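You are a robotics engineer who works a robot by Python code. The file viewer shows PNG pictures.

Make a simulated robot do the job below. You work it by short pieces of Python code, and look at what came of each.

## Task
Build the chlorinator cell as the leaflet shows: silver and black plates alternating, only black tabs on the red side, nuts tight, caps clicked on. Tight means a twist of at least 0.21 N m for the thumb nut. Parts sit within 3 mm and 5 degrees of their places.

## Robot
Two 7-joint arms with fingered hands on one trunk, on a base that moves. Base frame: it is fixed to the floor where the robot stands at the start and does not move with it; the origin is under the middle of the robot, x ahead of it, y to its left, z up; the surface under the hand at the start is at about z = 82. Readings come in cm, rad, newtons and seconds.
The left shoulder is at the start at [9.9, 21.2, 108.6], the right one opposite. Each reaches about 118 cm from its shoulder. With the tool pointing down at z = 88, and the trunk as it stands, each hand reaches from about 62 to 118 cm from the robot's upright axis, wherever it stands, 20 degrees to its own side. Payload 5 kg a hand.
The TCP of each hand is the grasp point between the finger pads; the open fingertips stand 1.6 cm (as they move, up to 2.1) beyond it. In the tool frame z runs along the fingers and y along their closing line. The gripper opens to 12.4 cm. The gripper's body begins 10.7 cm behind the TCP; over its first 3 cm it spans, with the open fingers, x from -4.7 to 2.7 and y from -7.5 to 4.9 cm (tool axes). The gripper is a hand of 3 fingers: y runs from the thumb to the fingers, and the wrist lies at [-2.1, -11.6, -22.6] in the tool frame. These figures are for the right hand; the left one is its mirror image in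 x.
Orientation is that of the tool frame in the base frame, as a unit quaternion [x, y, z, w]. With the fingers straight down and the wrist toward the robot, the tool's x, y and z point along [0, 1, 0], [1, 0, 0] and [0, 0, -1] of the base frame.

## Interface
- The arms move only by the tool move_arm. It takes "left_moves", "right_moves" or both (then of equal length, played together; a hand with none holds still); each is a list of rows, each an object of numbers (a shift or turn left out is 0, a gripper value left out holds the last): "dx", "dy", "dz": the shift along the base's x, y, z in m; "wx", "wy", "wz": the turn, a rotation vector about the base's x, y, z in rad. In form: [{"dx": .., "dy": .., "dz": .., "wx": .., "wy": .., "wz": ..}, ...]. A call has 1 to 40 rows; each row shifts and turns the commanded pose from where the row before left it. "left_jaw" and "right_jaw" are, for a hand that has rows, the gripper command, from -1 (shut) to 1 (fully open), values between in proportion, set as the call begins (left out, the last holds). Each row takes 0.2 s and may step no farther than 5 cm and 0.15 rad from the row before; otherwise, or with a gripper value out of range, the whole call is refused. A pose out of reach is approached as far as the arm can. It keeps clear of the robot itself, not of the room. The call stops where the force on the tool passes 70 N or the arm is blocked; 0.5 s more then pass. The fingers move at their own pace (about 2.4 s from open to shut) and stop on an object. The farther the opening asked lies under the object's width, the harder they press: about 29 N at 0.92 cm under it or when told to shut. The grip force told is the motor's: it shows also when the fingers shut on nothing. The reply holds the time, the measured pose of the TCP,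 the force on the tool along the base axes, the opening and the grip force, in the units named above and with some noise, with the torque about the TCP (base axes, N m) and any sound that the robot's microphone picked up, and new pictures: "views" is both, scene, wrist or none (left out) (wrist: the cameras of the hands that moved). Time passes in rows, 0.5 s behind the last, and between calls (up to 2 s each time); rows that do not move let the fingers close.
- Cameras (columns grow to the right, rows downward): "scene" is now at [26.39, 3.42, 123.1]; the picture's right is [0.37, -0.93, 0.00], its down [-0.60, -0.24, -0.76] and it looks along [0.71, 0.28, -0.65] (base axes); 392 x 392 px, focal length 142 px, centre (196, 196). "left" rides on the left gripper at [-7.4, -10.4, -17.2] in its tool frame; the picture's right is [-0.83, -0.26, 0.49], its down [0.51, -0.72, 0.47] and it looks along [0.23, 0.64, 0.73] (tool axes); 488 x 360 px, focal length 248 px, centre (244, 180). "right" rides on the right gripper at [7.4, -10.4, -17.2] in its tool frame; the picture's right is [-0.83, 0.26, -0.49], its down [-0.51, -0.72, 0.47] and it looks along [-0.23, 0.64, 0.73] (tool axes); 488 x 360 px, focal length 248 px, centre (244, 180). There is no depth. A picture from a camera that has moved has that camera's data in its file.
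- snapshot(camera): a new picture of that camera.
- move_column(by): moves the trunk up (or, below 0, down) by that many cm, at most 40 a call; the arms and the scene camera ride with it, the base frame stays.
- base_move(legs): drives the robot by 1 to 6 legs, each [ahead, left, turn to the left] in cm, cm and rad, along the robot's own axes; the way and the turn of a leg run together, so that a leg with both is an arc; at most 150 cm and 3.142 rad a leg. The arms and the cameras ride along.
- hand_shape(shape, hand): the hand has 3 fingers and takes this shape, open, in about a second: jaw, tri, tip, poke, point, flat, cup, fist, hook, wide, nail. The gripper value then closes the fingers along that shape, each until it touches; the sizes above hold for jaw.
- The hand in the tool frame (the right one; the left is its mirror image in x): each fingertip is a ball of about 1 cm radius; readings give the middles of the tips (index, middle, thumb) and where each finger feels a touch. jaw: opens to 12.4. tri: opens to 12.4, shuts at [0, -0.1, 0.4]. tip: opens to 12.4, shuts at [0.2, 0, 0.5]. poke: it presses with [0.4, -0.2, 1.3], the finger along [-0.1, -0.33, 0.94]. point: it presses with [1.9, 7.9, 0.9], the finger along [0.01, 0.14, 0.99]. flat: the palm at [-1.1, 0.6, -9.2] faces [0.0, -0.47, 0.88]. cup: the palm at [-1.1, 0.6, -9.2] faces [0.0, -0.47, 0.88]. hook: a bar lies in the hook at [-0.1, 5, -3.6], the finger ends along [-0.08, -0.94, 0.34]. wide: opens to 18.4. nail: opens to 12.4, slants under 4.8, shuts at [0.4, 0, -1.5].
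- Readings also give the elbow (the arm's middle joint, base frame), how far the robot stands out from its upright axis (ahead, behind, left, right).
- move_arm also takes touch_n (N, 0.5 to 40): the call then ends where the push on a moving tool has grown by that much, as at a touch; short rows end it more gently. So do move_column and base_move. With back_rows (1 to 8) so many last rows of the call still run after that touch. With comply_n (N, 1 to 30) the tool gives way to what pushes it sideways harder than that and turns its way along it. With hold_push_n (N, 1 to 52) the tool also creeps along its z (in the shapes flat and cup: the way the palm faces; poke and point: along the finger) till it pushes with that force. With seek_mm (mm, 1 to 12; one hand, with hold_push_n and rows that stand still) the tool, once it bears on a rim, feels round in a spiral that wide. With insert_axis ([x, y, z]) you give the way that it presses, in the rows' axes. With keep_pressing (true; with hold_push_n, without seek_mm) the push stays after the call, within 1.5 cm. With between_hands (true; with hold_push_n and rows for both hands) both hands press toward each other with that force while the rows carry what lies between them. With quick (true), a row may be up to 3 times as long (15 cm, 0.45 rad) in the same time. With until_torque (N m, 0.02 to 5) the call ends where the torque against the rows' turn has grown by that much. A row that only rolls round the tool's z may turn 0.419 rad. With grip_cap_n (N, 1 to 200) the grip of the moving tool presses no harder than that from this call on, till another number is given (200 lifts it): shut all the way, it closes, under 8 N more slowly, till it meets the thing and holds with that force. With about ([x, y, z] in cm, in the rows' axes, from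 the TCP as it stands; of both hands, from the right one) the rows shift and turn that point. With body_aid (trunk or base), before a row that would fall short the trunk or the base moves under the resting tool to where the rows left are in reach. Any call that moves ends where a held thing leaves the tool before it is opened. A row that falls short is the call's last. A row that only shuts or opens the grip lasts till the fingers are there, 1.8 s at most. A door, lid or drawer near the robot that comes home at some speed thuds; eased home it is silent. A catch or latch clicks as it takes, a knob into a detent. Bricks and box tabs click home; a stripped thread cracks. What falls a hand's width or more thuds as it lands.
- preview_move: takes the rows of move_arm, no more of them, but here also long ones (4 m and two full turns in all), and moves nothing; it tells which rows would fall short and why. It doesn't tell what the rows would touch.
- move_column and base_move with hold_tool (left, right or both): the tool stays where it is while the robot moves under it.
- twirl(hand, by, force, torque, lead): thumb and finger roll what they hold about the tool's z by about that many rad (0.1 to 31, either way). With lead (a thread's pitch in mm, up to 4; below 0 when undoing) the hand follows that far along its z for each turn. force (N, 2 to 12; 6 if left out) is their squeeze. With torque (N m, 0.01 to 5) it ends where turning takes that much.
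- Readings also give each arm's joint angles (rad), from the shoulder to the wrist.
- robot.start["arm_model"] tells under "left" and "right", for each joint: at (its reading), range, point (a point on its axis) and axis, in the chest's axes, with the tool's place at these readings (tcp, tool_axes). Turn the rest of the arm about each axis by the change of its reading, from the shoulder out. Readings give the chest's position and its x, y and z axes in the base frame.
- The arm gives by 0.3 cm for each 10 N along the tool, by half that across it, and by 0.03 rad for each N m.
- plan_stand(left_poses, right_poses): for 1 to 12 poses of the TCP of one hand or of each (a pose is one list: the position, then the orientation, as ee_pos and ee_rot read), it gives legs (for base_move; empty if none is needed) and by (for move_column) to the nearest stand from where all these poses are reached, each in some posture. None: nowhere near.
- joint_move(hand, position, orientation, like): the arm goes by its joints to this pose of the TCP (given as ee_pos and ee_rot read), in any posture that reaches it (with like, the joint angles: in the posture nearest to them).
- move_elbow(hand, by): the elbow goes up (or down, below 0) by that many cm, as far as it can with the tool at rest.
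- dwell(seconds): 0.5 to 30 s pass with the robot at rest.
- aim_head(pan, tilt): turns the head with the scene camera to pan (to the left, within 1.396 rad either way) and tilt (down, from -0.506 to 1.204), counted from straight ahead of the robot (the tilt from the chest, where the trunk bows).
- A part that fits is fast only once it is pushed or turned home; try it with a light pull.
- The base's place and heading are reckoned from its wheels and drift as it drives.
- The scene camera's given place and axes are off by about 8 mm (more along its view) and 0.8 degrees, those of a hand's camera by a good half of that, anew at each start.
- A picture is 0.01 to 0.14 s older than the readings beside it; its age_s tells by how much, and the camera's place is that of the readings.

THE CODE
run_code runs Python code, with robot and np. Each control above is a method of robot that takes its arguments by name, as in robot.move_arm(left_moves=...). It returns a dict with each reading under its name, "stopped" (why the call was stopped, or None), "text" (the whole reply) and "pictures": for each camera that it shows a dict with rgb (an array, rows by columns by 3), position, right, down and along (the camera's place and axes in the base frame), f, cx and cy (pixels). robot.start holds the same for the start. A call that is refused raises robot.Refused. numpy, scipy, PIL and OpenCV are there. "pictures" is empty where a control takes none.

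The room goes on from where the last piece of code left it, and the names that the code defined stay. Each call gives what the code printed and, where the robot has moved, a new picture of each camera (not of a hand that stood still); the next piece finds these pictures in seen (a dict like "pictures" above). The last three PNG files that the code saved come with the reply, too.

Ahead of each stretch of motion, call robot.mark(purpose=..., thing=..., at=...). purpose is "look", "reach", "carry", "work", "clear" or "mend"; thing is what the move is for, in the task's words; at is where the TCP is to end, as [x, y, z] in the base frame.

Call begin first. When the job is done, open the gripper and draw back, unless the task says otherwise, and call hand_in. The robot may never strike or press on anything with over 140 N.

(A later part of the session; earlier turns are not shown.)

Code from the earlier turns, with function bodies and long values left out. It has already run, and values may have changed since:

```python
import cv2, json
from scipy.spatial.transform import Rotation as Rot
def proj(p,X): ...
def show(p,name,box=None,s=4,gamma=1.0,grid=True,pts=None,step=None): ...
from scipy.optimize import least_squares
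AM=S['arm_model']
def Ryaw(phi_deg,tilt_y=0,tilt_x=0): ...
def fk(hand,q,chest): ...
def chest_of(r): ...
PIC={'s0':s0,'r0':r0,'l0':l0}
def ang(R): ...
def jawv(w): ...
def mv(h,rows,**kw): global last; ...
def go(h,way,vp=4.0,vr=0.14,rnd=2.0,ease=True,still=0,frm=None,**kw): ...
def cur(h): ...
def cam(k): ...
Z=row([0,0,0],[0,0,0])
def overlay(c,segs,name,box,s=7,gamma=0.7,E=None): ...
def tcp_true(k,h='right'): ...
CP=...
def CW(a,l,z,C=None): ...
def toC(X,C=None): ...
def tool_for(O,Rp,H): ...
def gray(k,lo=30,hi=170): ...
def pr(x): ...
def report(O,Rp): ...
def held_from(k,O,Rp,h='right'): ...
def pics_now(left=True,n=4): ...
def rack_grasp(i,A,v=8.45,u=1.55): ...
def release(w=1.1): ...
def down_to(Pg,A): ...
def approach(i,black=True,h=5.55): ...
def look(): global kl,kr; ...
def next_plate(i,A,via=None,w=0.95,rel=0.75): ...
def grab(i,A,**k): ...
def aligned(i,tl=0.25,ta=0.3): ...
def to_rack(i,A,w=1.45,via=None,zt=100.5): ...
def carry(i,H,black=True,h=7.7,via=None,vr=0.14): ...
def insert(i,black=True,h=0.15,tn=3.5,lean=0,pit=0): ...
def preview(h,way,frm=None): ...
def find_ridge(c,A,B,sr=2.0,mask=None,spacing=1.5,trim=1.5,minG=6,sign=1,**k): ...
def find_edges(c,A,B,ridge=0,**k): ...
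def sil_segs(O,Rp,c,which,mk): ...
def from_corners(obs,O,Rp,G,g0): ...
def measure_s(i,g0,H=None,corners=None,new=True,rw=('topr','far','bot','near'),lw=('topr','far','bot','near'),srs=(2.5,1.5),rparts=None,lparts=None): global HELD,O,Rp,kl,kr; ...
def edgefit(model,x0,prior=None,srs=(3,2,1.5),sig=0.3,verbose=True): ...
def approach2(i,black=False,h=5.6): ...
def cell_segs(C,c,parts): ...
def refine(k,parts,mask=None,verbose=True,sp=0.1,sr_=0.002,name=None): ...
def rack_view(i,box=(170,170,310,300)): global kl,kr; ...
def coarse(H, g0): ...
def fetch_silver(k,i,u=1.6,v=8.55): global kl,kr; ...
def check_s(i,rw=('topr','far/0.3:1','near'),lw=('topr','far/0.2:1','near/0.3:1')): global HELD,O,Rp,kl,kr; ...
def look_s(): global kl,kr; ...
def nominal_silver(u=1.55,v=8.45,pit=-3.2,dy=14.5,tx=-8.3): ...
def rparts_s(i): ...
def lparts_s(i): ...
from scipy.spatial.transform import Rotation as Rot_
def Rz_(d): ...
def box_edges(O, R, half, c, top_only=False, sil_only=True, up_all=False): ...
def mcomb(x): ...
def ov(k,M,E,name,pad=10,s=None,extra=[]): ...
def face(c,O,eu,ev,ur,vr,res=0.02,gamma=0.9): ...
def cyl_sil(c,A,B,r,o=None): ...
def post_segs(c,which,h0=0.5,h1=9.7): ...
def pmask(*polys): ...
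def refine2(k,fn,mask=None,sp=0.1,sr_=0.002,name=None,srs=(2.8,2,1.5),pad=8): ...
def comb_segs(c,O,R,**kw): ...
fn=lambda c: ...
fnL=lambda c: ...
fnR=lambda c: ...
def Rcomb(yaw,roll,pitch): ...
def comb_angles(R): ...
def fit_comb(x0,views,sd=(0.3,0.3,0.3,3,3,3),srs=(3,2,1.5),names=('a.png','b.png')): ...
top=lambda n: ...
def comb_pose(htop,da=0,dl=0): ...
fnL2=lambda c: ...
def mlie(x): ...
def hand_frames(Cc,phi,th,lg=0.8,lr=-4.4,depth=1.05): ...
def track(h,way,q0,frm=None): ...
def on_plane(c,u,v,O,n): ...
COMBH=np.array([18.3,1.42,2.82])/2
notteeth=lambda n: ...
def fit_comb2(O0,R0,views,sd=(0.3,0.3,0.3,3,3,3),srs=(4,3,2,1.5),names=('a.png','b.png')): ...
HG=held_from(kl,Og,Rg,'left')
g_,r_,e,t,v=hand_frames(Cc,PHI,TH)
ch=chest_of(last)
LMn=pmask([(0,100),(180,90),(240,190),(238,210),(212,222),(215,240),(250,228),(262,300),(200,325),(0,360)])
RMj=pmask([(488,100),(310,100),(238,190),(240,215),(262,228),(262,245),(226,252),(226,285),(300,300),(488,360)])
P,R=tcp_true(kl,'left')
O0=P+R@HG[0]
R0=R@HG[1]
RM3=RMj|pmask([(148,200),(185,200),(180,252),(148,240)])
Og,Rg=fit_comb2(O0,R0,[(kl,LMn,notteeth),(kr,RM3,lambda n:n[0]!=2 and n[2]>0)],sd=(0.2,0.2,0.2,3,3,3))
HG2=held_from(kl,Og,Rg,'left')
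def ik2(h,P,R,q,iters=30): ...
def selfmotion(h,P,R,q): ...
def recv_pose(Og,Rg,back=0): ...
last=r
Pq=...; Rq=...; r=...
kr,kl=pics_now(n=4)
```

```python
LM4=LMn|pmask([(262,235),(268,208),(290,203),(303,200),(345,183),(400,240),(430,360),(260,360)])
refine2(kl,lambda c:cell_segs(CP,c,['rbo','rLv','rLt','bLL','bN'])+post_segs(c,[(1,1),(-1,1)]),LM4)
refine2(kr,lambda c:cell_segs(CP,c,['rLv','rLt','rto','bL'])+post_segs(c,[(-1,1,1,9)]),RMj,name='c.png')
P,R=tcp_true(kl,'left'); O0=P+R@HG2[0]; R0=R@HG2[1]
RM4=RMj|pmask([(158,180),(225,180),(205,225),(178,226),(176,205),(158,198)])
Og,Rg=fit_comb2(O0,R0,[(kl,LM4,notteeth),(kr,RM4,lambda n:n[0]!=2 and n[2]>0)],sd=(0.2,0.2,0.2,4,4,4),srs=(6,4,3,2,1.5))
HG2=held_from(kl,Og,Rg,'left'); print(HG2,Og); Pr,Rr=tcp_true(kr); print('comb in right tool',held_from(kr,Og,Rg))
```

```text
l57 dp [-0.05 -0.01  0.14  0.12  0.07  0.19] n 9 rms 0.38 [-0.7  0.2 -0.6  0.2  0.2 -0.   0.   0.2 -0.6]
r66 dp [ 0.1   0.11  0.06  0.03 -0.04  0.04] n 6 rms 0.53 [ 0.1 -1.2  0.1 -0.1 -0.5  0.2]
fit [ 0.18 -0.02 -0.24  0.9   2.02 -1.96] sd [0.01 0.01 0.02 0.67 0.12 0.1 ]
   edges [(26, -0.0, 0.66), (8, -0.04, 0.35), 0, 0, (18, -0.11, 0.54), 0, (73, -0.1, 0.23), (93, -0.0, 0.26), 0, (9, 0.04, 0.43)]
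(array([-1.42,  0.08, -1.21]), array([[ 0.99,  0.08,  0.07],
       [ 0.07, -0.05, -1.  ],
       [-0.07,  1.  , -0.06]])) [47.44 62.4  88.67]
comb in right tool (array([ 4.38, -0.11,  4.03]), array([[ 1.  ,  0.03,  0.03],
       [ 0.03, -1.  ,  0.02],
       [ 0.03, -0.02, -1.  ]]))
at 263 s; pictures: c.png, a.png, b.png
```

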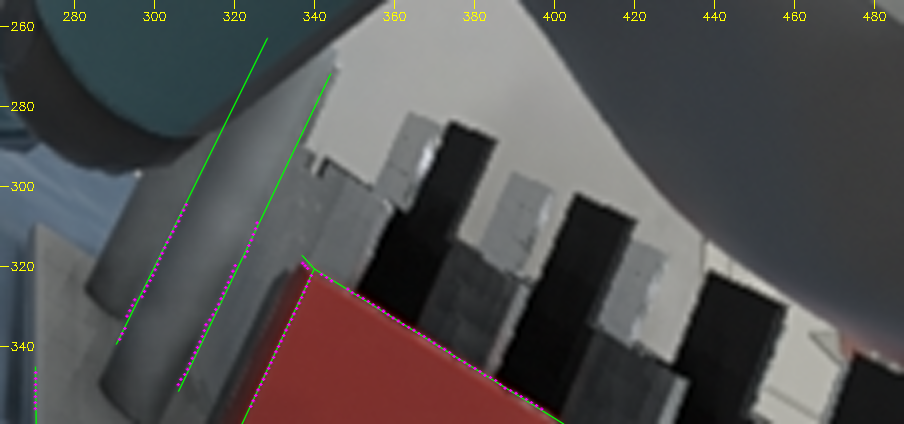

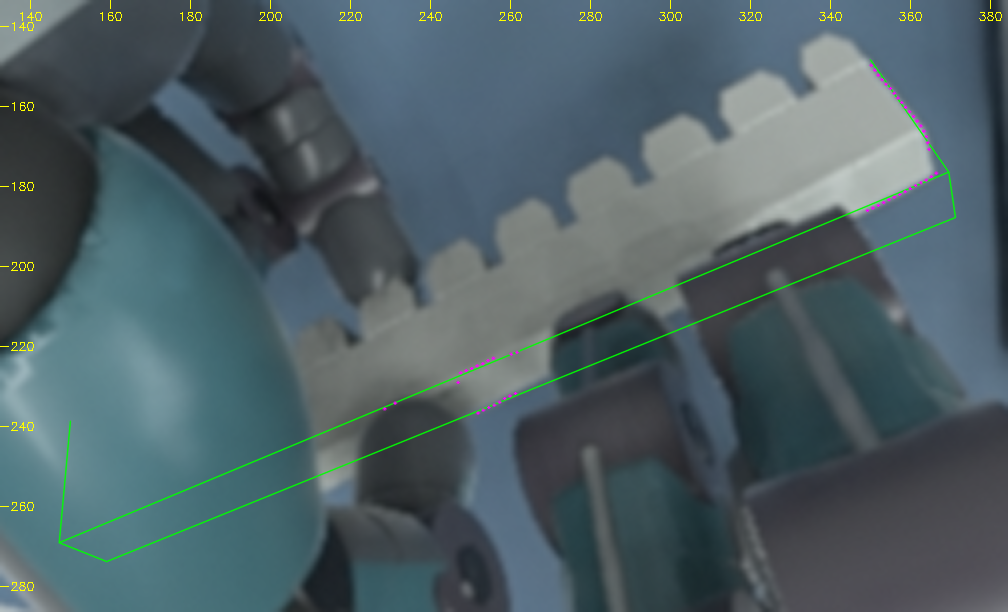

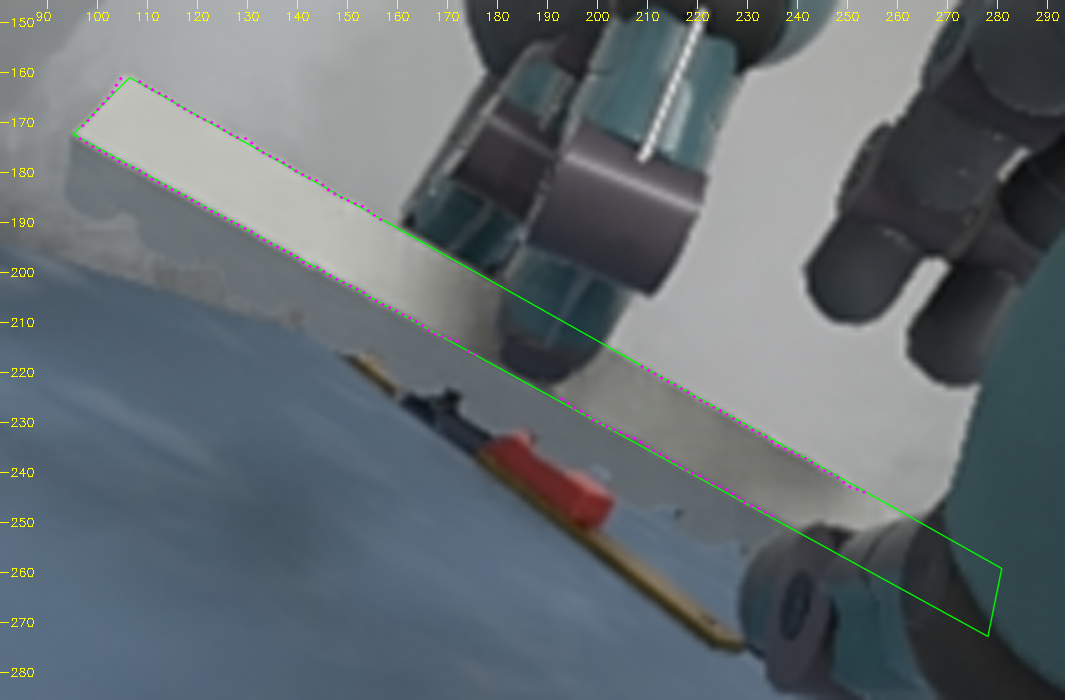

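```python
def pnp(O0,R0,obs,sd=(0.5,0.5,0.5,6,6,6)):
    pose_=lambda x:(O0+x[:3],R0@Rot_.from_rotvec(np.radians(x[3:])).as_matrix())
    def res(x):
        O_,R_=pose_(x); return np.r_[np.concatenate([(proj(cam(k),O_+R_@np.array(p))-uv)/0.5 for k,p,uv in obs]),x/np.array(sd)]
    r_=least_squares(res,np.zeros(6)); print('pnp',r_.x,(res(r_.x)[:-6]*0.5).round(1)); return pose_(r_.x)
hx,hy,hz=COMBH
O1,R1=pnp(O0,R0,[(kl,(-hx,-hy,hz),(363.5,166)),(kl,(-hx,hy,hz),(366,176.5)),(kl,(-hx,-hy,hz-1.8),(349,149)),(kr,(hx,-hy,hz),(106,160.8)),(kr,(hx,hy,hz),(95.3,172.3))])
Og,Rg=fit_comb2(O1,R1,[(kl,LM4,notteeth),(kr,RM4,lambda n:n[0]!=2 and n[2]>0)],sd=(0.2,0.2,0.2,3,3,3),srs=(2.5,2,1.5))
HG2=held_from(kl,Og,Rg,'left'); print(HG2,Og); print('comb in right tool',held_from(kr,Og,Rg))
```

```text
pnp [ 0.29  0.08 -0.45 -0.03 -2.49 -1.14] [ 0.1 -0.4 -0.3  0.3  0.5 -0.   0.2 -0.3 -0.4  0.1]
fit [-0.16 -0.08  0.17  2.99  0.08  1.59] sd [0.01 0.01 0.01 0.47 0.09 0.08]
   edges [(50, 0.08, 0.32), (21, -0.07, 0.09), (7, 0.08, 0.15), 0, (20, -0.08, 0.33), 0, (75, 0.03, 0.16), (94, -0.01, 0.16), 0, (2, -1.09, 0.09)]
(array([-1.37,  0.08, -1.16]), array([[ 1.  ,  0.03, -0.01],
       [-0.01, -0.09, -1.  ],
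       [-0.03,  1.  , -0.09]])) [47.38 62.42 88.63]
comb in right tool (array([ 4.43, -0.15,  4.03]), array([[ 1.  , -0.01, -0.05],
       [-0.01, -1.  ,  0.05],
       [-0.05, -0.05, -1.  ]]))
at 263 s; pictures: a.png, b.png
```

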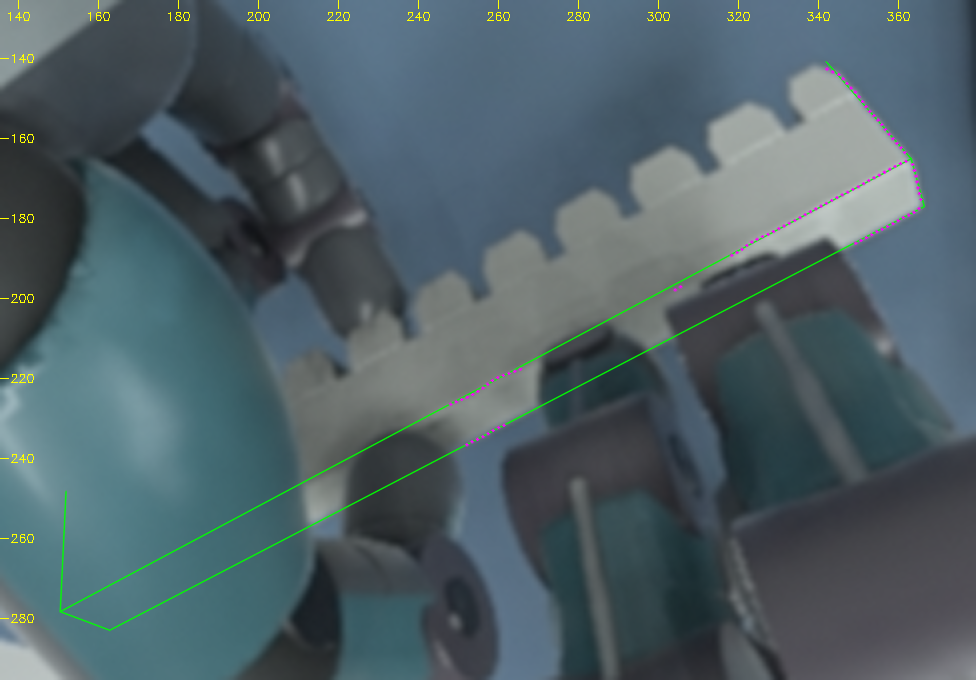

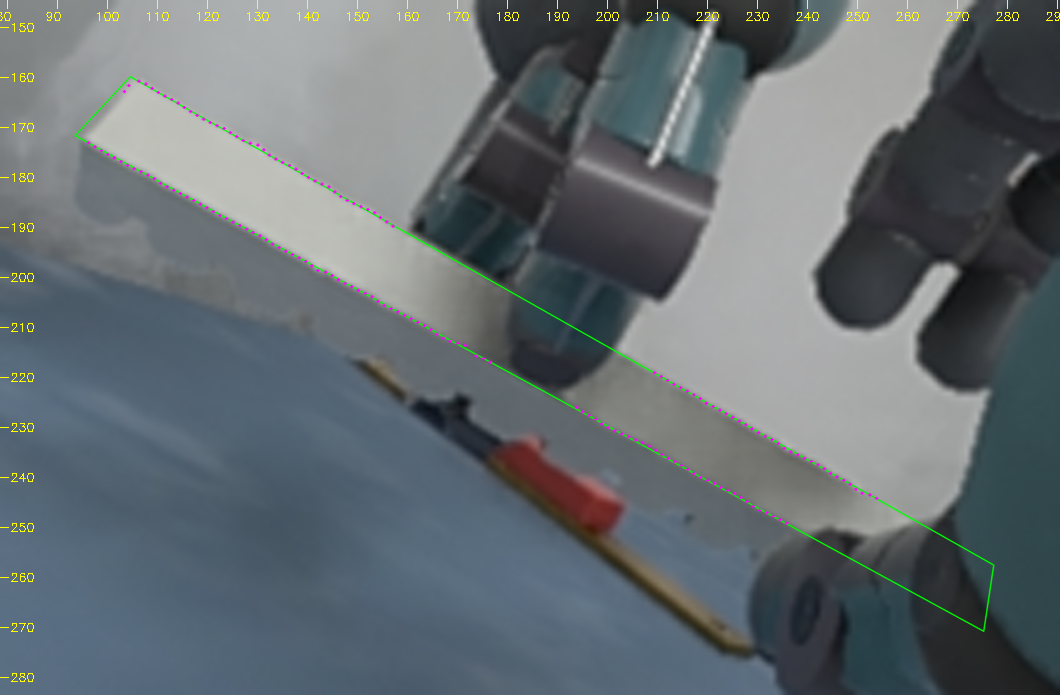

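```python
Pr,Rr=tcp_true(kr); Ot=Pr+Rr@[4.42,-0.1,0.8]; Rt_=Rr@np.diag([1,-1,-1.])@Rot_.from_euler('x',2,degrees=True).as_matrix()
Pl,Rl_=tcp_true(kl,'left'); Pn,Rn=tool_for(Ot,Rt_,HG2); print(Pn-Pl,ang(Rn)-ang(Rl_))
r=go('left',[(Pn,ang(Rn))],frm=(Pl,Rl_),vp=0.8,vr=0.03,still=2,touch_n=4); print(r.get('left_touch'),r.get('right_touch'))
kr,kl=pics_now(n=4); show(PIC[kl],'a.png',(170,100,450,360),4,0.8)
Pr,Rr=tcp_true(kr); O_=Pr+Rr@[4.42,-0.1,0.8]; overlay(cam(kr),[s[:2] for s in box_edges(O_,Rr@np.diag([1,-1,-1.]),COMBH,cam(kr),sil_only=False)],'b.png',(80,120,320,300),5,0.8)
```

```text
[-1.8  -1.93  1.72] [-2.63 -1.03 -0.99]
t=265.0 left P=[44.33 60.81 89.12] ang=[48.16 -3.08 28.98] F=[-0.3  0.1 -0.4] T=[-0.01  0.03 -0.03] open=2.31 grip=5.4 stop=None
   > left joints allow a turn about the tool's z of: [2.618, -0.524]
[[-0.56, 1.31, -1.52], None, [-0.3, -1.52, -1.71]] None
at 265 s; pictures: scene, left, a.png, b.png
```

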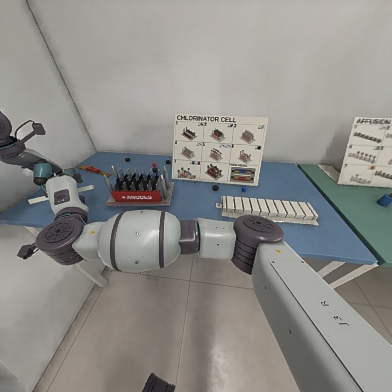

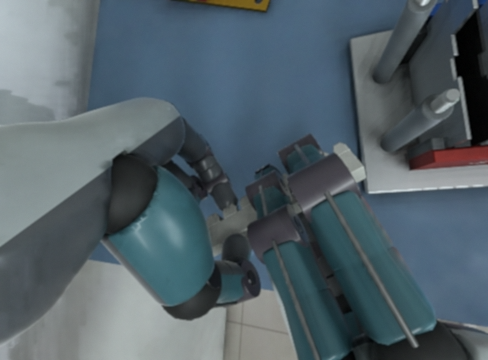

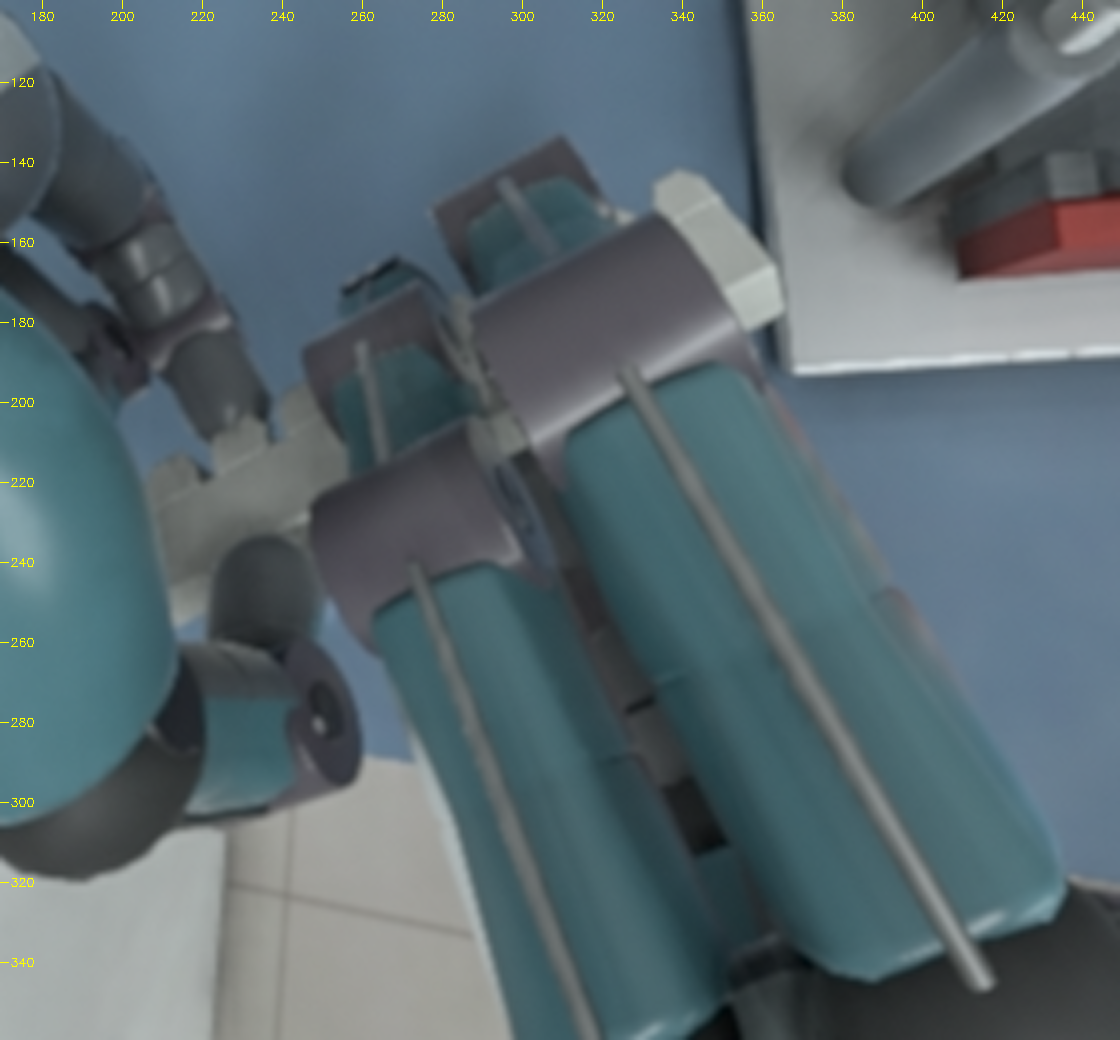

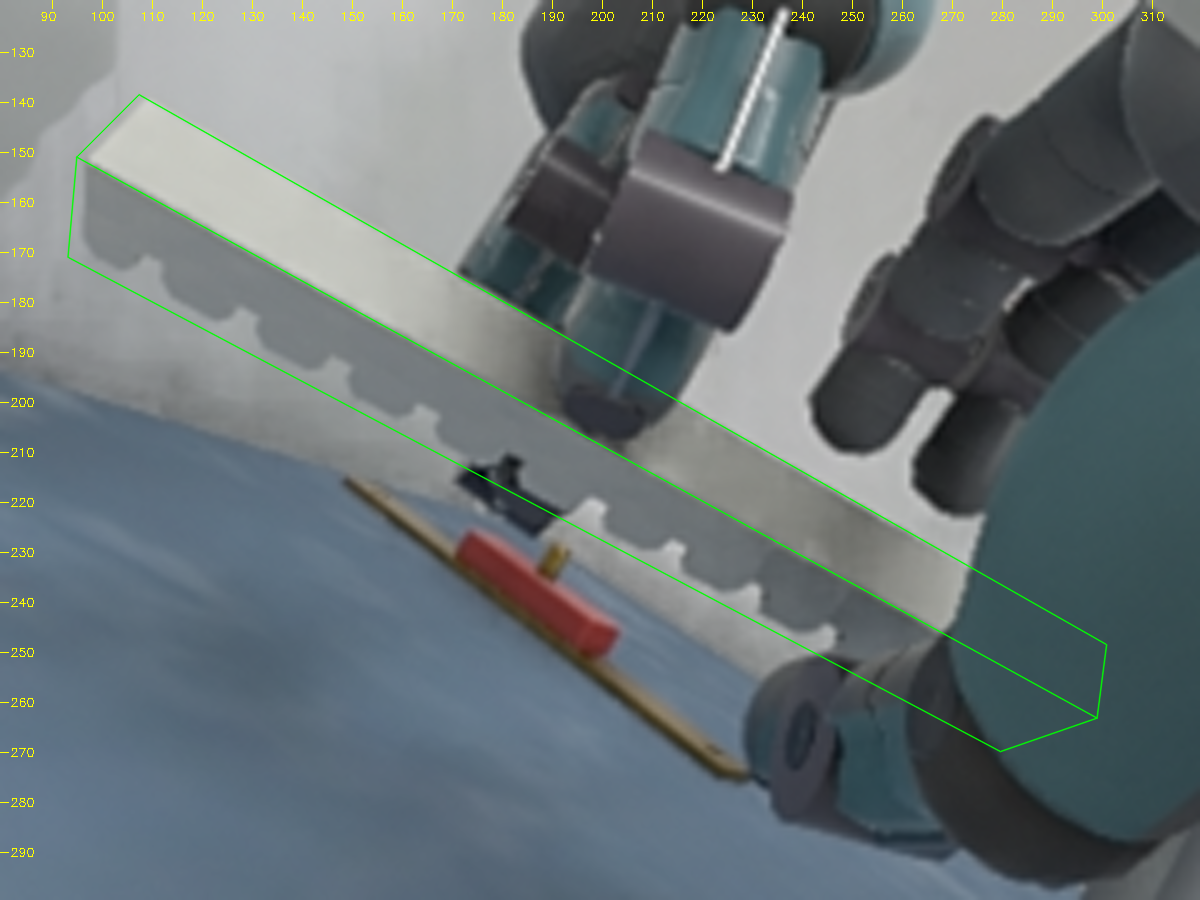

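```python
r=mv('right',[Z]*3,jaw=-1,grip_cap_n=14); print(r['right_fingertips'],r.get('right_touch'),r.get('left_touch'),r['left_contact_force'],r['left_opening'])
kr,kl=pics_now(n=4); show(PIC[kl],'a.png',(170,100,450,360),4,0.8)
Pr,Rr=tcp_true(kr); O_=Pr+Rr@[4.42,-0.1,0.8]; overlay(cam(kr),[s[:2] for s in box_edges(O_,Rr@np.diag([1,-1,-1.]),COMBH,cam(kr),sil_only=False)],'b.png',(80,120,320,300),5,0.8)
```

```text
t=267.1 right P=[48.19 56.8  90.94] ang=[ 47.7   -1.43 -57.97] F=[-0.7 -0.8 -0.9] T=[-0.01 -0.05 -0.01] open=0.97 grip=14.0 stop=None
   > right joints allow a turn about the tool's z of: [0.524, -1.745]
[[0.78, 1.28, 0.54], [-1.6, 1.33, 0.47], [-0.05, -1.83, 0.26]] [[0.92, 0.63, 0.48], [-1.59, 0.52, 0.53], [0.04, -0.91, 0.26]] [[-0.5, 1.33, -1.5], None, [-0.33, -1.57, -1.76]] [0.4, -0.4, -0.2] 2.3
at 267 s; pictures: scene, right, a.png, b.png
```

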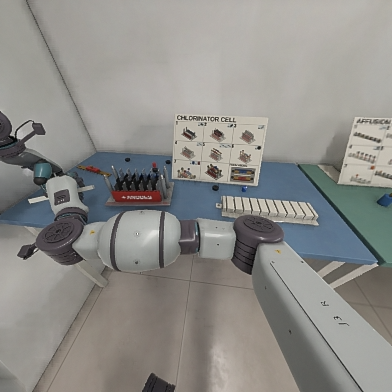

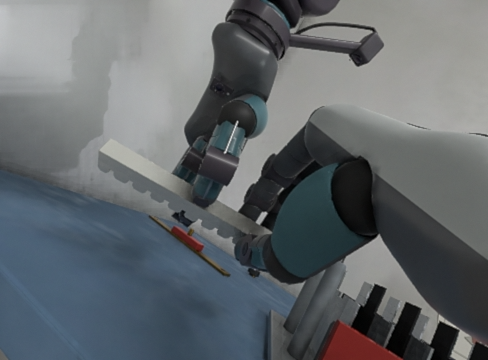

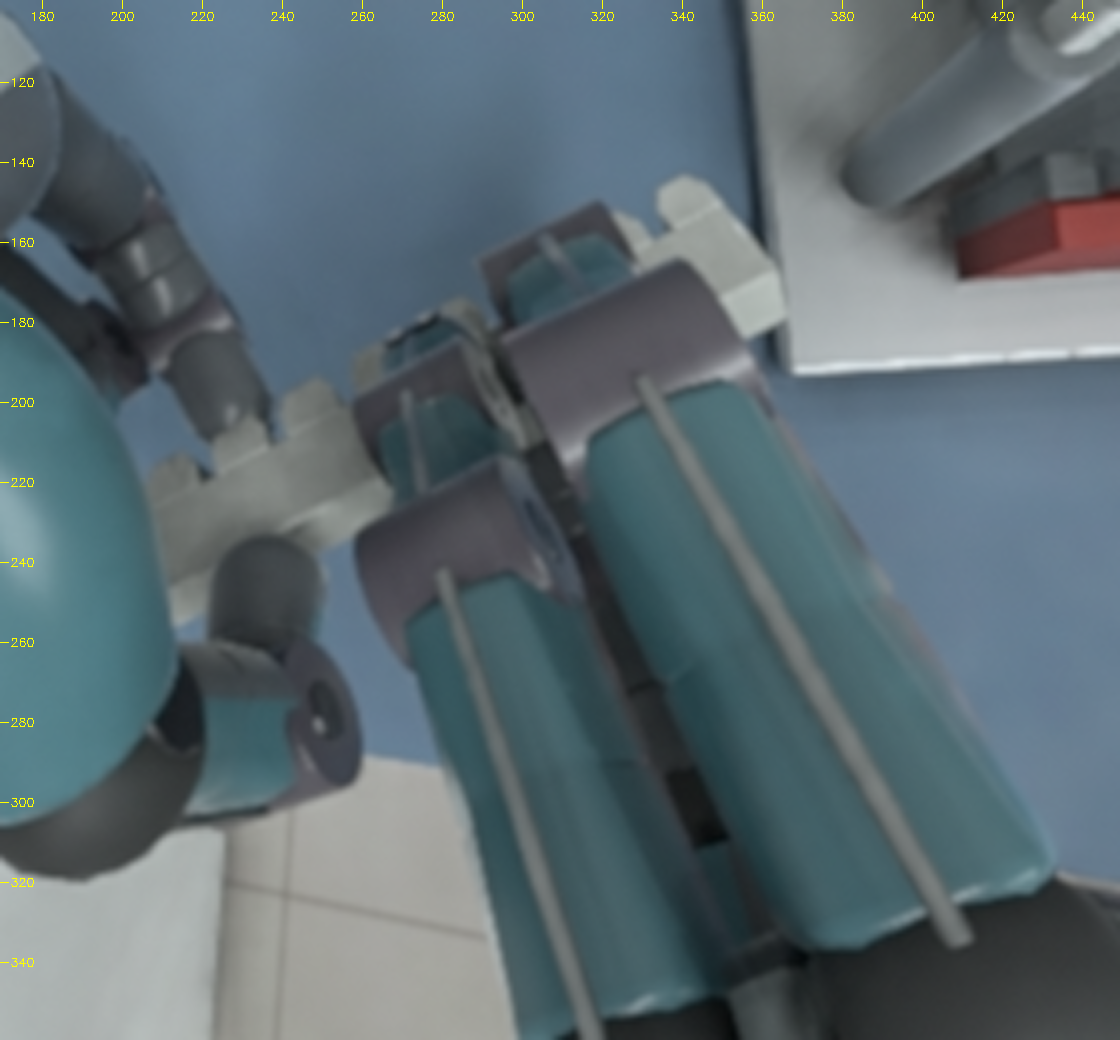

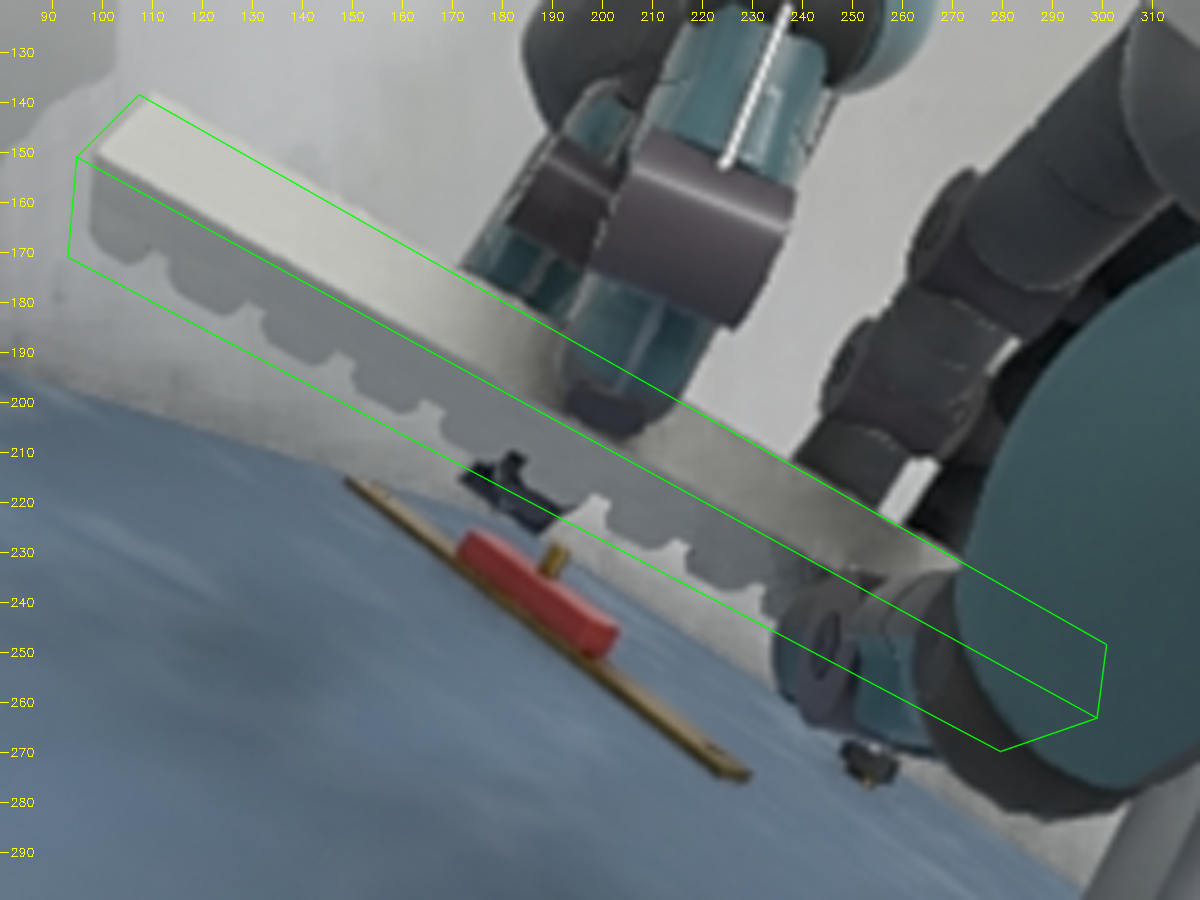

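```python
Pl,Rl_=cur('left'); Al0=ang(Rl_); robot.mark(purpose='clear',thing='comb',at=[53.,69.,98.])
r=mv('left',[Z],jaw=jawv(4.2),grip_cap_n=200); print(r['right_opening'],r.get('right_touch'),r.get('left_touch'))
wl=[(Pl-Rl_[:,2]*6,Al0),(np.array([53,69,98.]),np.array([-25.,0,0]))]
if r['right_opening']>0.6 and not r.get('left_touch'):
    r=go('left',wl,frm=(Pl,Rl_),vp=2.5,vr=0.14,rnd=2.5); print(r['right_opening'],r['right_finger_force'],r.get('right_touch'),r['left_elbow'])
kr,kl=pics_now(n=4); 
Pr,Rr=tcp_true(kr); O_=Pr+Rr@[4.42,-0.1,0.8]; overlay(cam(kr),[s[:2] for s in box_edges(O_,Rr@np.diag([1,-1,-1.]),COMBH,cam(kr),sil_only=False)],'b.png',(80,120,320,300),5,0.8)
```

```text
t=268.6 left P=[44.34 60.82 89.13] ang=[48.3  -3.2  29.05] F=[0.5 0.1 0.2] T=[-0.04 -0.02  0.  ] open=4.17 grip=0.1 stop=None
   > left joints allow a turn about the tool's z of: [2.618, -0.524]
0.94 [[0.83, 0.65, 0.49], [-1.63, 0.62, 0.46], [-0.02, -0.9, 0.35]] None
t=271.7 left P=[53.14 69.26 98.08] ang=[-25.     0.11  -0.47] F=[-0.4 -0.1 -0.3] T=[0.03 0.02 0.01] open=4.13 grip=0.1 stop=None
   > left joints allow a turn about the tool's z of: [2.443, -1.92]
0.94 13.3 [[0.76, 0.57, 0.45], [-1.62, 0.56, 0.52], [-0.01, -0.94, 0.3]] [5.29, 68.15, 99.32]
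at 272 s; pictures: scene, left, b.png
```

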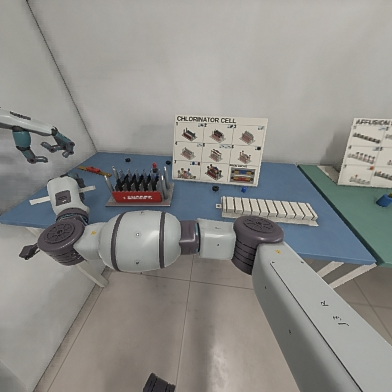

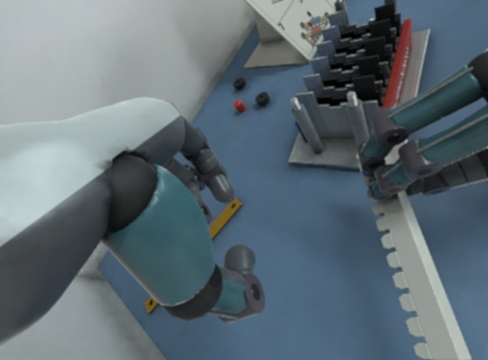

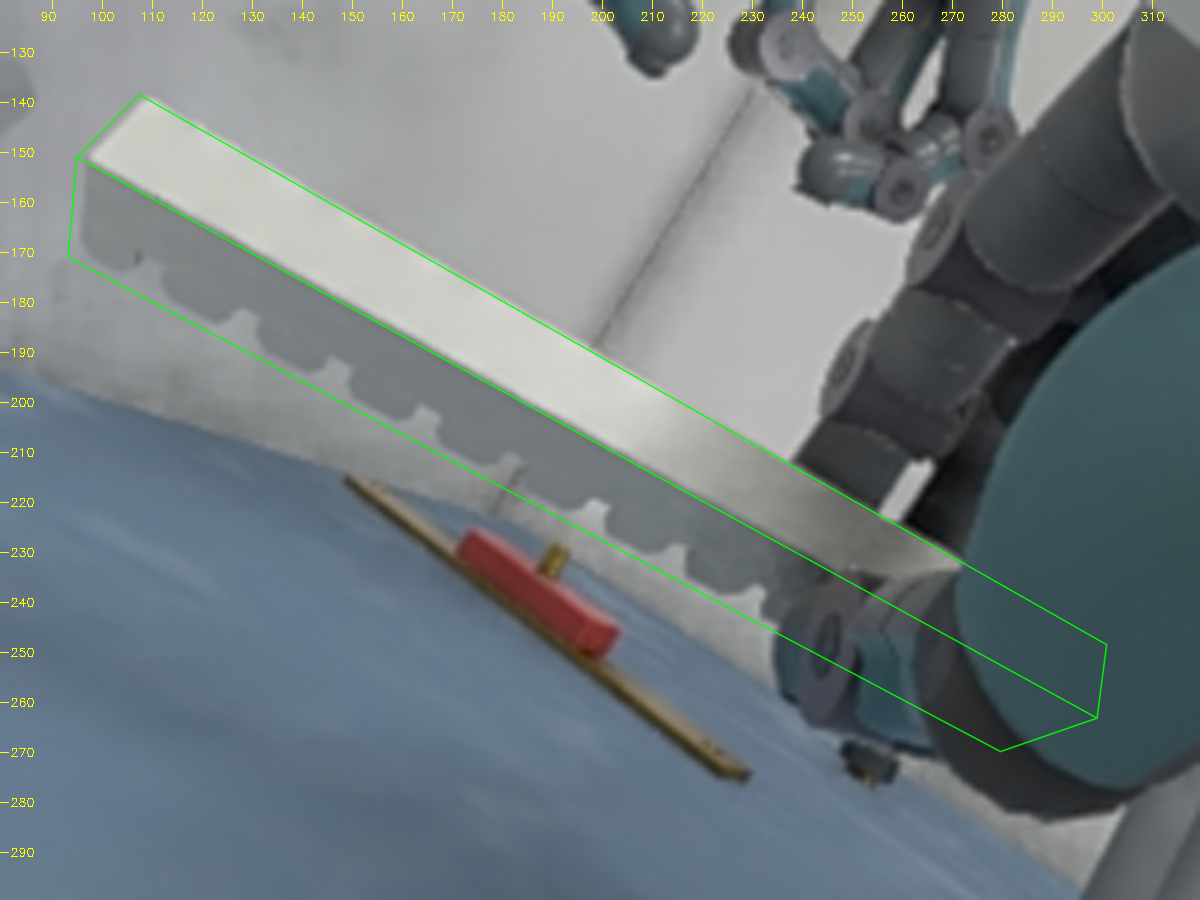

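```python
HC=(np.array([4.35,-0.17,0.72]),np.diag([1,-1,-1.]))
def comb_pose(htop,da=0,dl=0): return CW(da,dl,htop-COMBH[2]),Rz_(CP['psi']+90)
Pt,Rt=tool_for(*comb_pose(12.5),HC); At=ang(Rt); P,R=cur('right'); A0=ang(R); print(Pt,At)
robot.mark(purpose='carry',thing='comb',at=[float(v_) for v_ in Pt-[0,0,3.5]])
way=[(np.array([48,54,97.]),np.array([42,0,-28.])),(np.array([55,45,99.5]),np.array([29,0,-5.])),(np.r_[Pt[:2],99.0],At),(Pt,At)]
preview('right',way)
r=go('right',way,frm=(P,R),vp=1.8,vr=0.085,rnd=2.5,still=3); print(r['right_elbow'],r['right_joint angles'],r.get('right_touch'))
kr,kl=pics_now(n=5); show(PIC[kl],'a.png',(270,0,450,190),6,0.75); show(PIC[kr],'b.png',(60,80,340,340),4,0.75)
```

```text
[65.02 38.6  94.99] [22.7  0.   0. ]
4 every row is in reach
t=276.9 right P=[64.99 38.6  94.95] ang=[23.   -0.1  -0.06] F=[-0.1 -0.7 -1.2] T=[-0.03  0.01 -0.03] open=0.77 grip=14.1 stop=None
   > right joints allow a turn about the tool's z of: [1.047, -2.443]
[55.93, -12.33, 117.88] [2.4, -0.113, -1.576, 1.562, 1.138, -1.374, 1.346] [[0.85, 0.54, 0.51], [-1.53, 0.48, 0.51], [-0.03, -0.85, 0.37]]
at 277 s; pictures: scene, right, a.png, b.png
```

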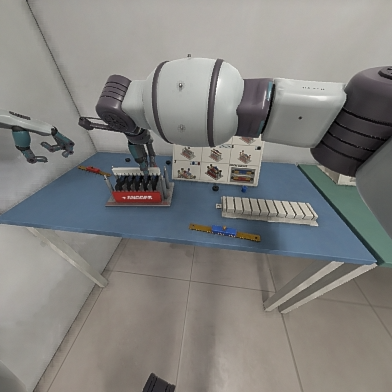

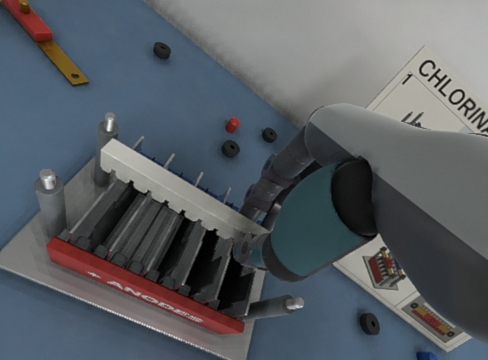

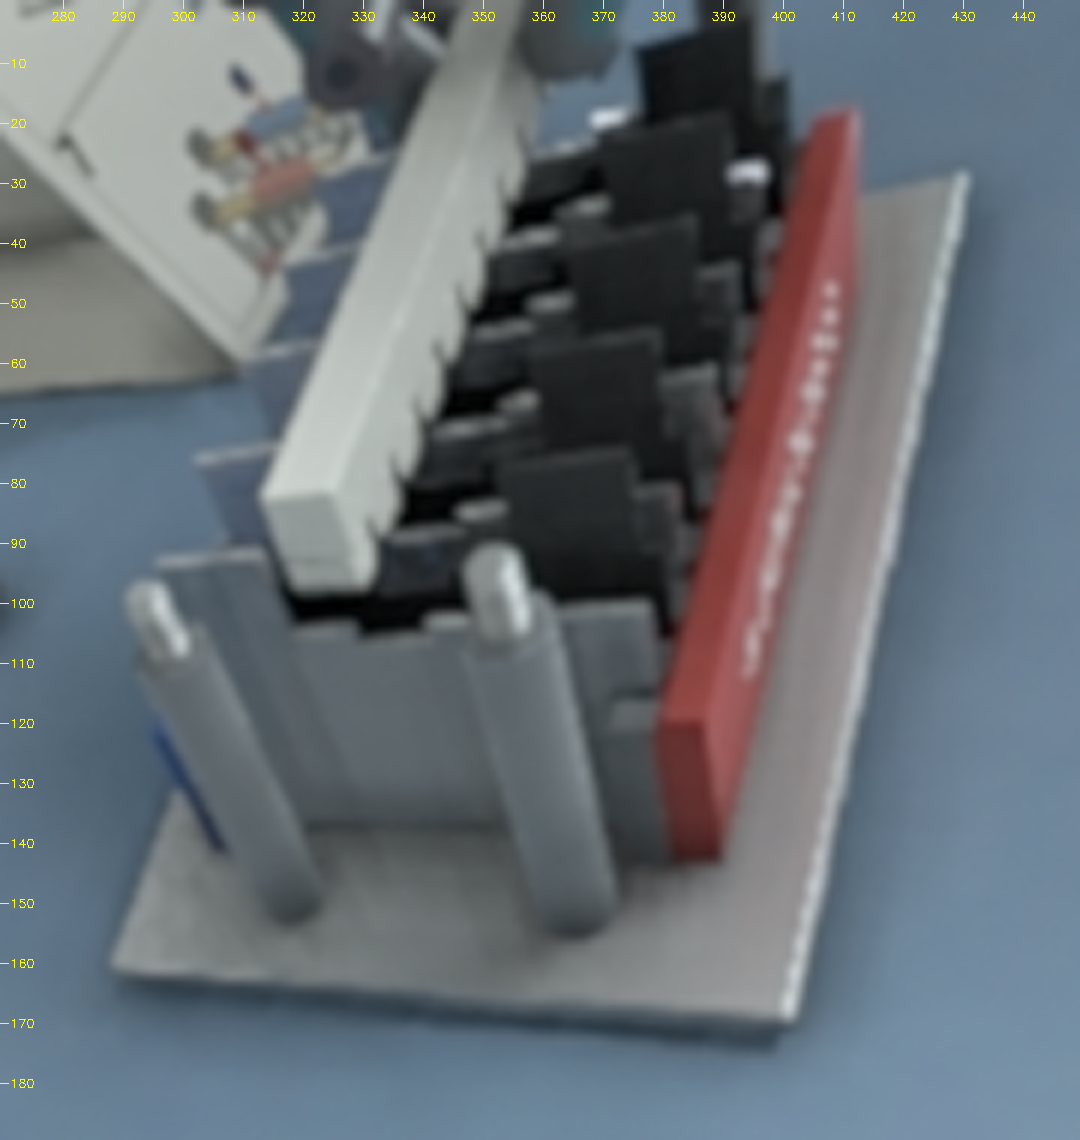

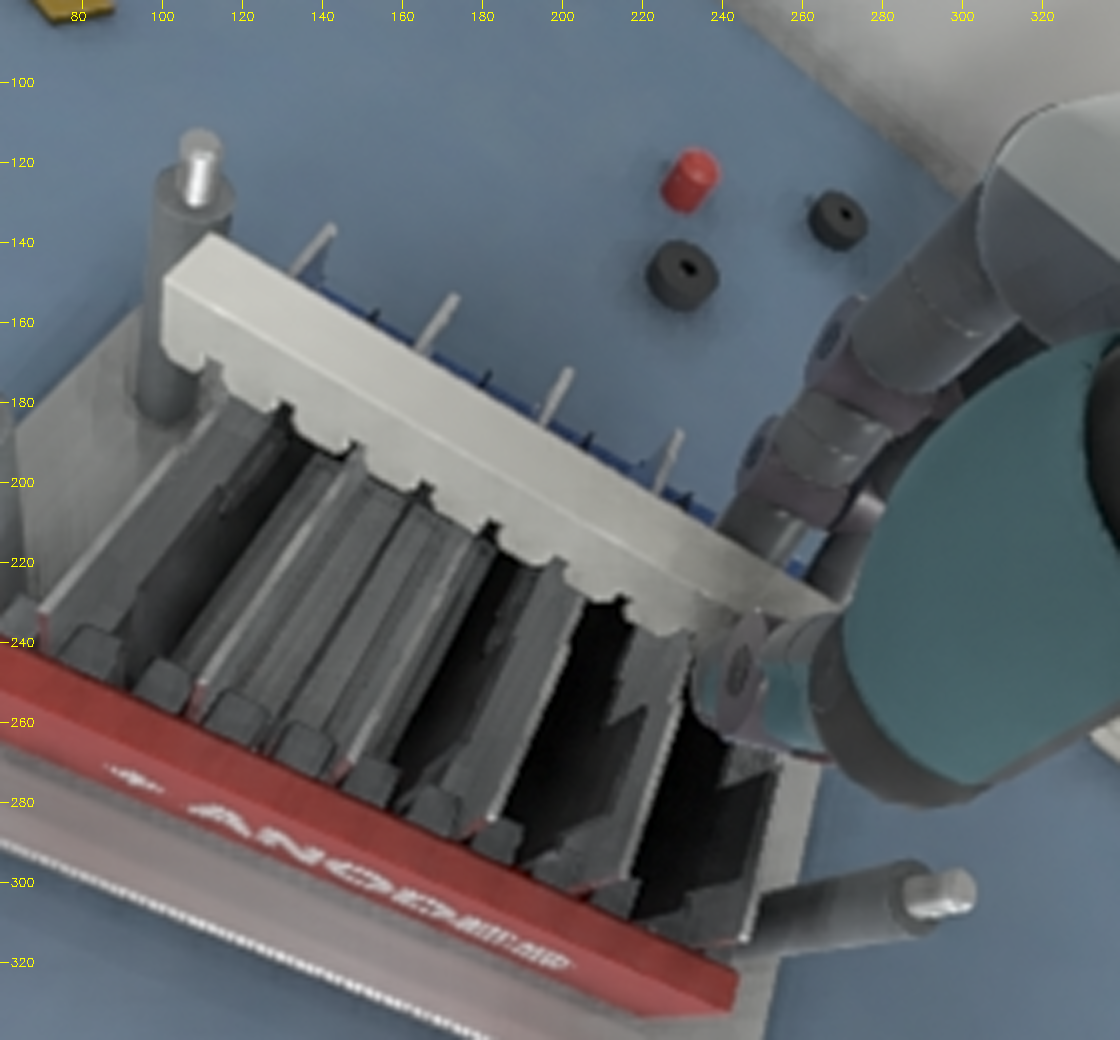

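```python
RMj=pmask([(488,100),(310,100),(262,155),(236,208),(236,230),(229,245),(232,268),(270,275),(300,286),(488,360)])
def fnR3(c): return cell_segs(CP,c,['rti','rLt','rRt','bN','rRv'])+post_segs(c,[(1,1,0.5,9.6),(-1,1,0.5,9.6),(-1,-1,3,9.6)])
def fnL3(c): return cell_segs(CP,c,['rbo','rLv','rLt','rRt','bLL','bN','bR','rti'])+post_segs(c,[(1,1,0.5,9.6),(-1,1,0.5,9.6)])
def comb_report(O_,R_):
    print('comb centre',toC(O_),'top h',toC(O_+R_[:,2]*hz)[2].round(2),'left bottom',toC(O_+R_@[hx,0,-hz]),'right bottom',toC(O_+R_@[-hx,0,-hz]),'angles',comb_angles(Rz_(-CP['psi']-90)@R_))
def comb_check(new=True,srs=(3,2,1.5),sd=(0.2,0.2,0.2,2,2,2),name=None):
    global kr,kl,Oc_,Rc_,HC
    if new: kr,kl=pics_now(n=5)
    P,R=tcp_true(kr); O0=P+R@HC[0]; R0=R@HC[1]
    cm=lambda k:pmask(cv2.convexHull(proj(cam(k),np.array([O0+R0@((COMBH+0.3)*[i,j,l]) for i in(-1,1) for j in(-1,1) for l in(-1,1)])).astype(np.int32))[:,0])
    refine2(kr,fnR3,RMj|cm(kr),name=name); refine2(kl,fnL3,cm(kl))
    P,R=tcp_true(kr); O0=P+R@HC[0]; R0=R@HC[1]; comb_report(O0,R0)
    sel=lambda n:(n[0]!=2 and n[2]>0) or n[0]==2
    Oc_,Rc_=fit_comb2(O0,R0,[(kl,None,sel),(kr,RMj,sel)],sd=sd,srs=srs); comb_report(Oc_,Rc_); HC=held_from(kr,Oc_,Rc_); print(HC[0])
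comb_check(new=False,name='c.png')
```

```text
r70 dp [-0.1  -0.24  0.02 -0.13  0.1   0.  ] n 20 rms 0.26 [ 0.1  0.2  0.1 -0.   0.   0.  -0.1 -0.1 -0.  -0.1 -0.1 -0.2  1.   0.3 -0.2  0.2 -0.1  0.   0.   0.2]
l61 dp [-0.01 -0.12  0.01 -0.02 -0.1   0.01] n 15 rms 0.5 [-0.4  0.1 -0.  -0.9  0.1  0.1  0.2  0.   1.2 -0.   0.7  0.1 -0.6  0.3 -0.6]
comb centre [-0.17 -0.08 11.  ] top h 12.41 left bottom [-0.19  9.07  9.57] right bottom [-0.13 -9.23  9.61] angles [ 0.19 -0.12  0.13]
fit [-0.04  0.06  0.25 -1.87 -0.33 -1.21] sd [0.05 0.03 0.08 0.68 0.62 0.38]
   edges [(51, 0.49, 0.13), (38, 0.12, 0.49), 0, 0, 0, 0, (7, -0.0, 0.23), (97, -0.14, 0.18), (105, -0.07, 0.31), 0, (1, 0.28, 0.0), 0, (10, 0.02, 0.14)]
comb centre [-0.18 -0.01 11.25] top h 12.66 left bottom [0.03 9.14 9.88] right bottom [-0.29 -9.15  9.81] angles [-1.02 -1.99 -0.22]
[ 4.42 -0.18  0.47]
at 277 s; pictures: c.png, a.png, b.png
```

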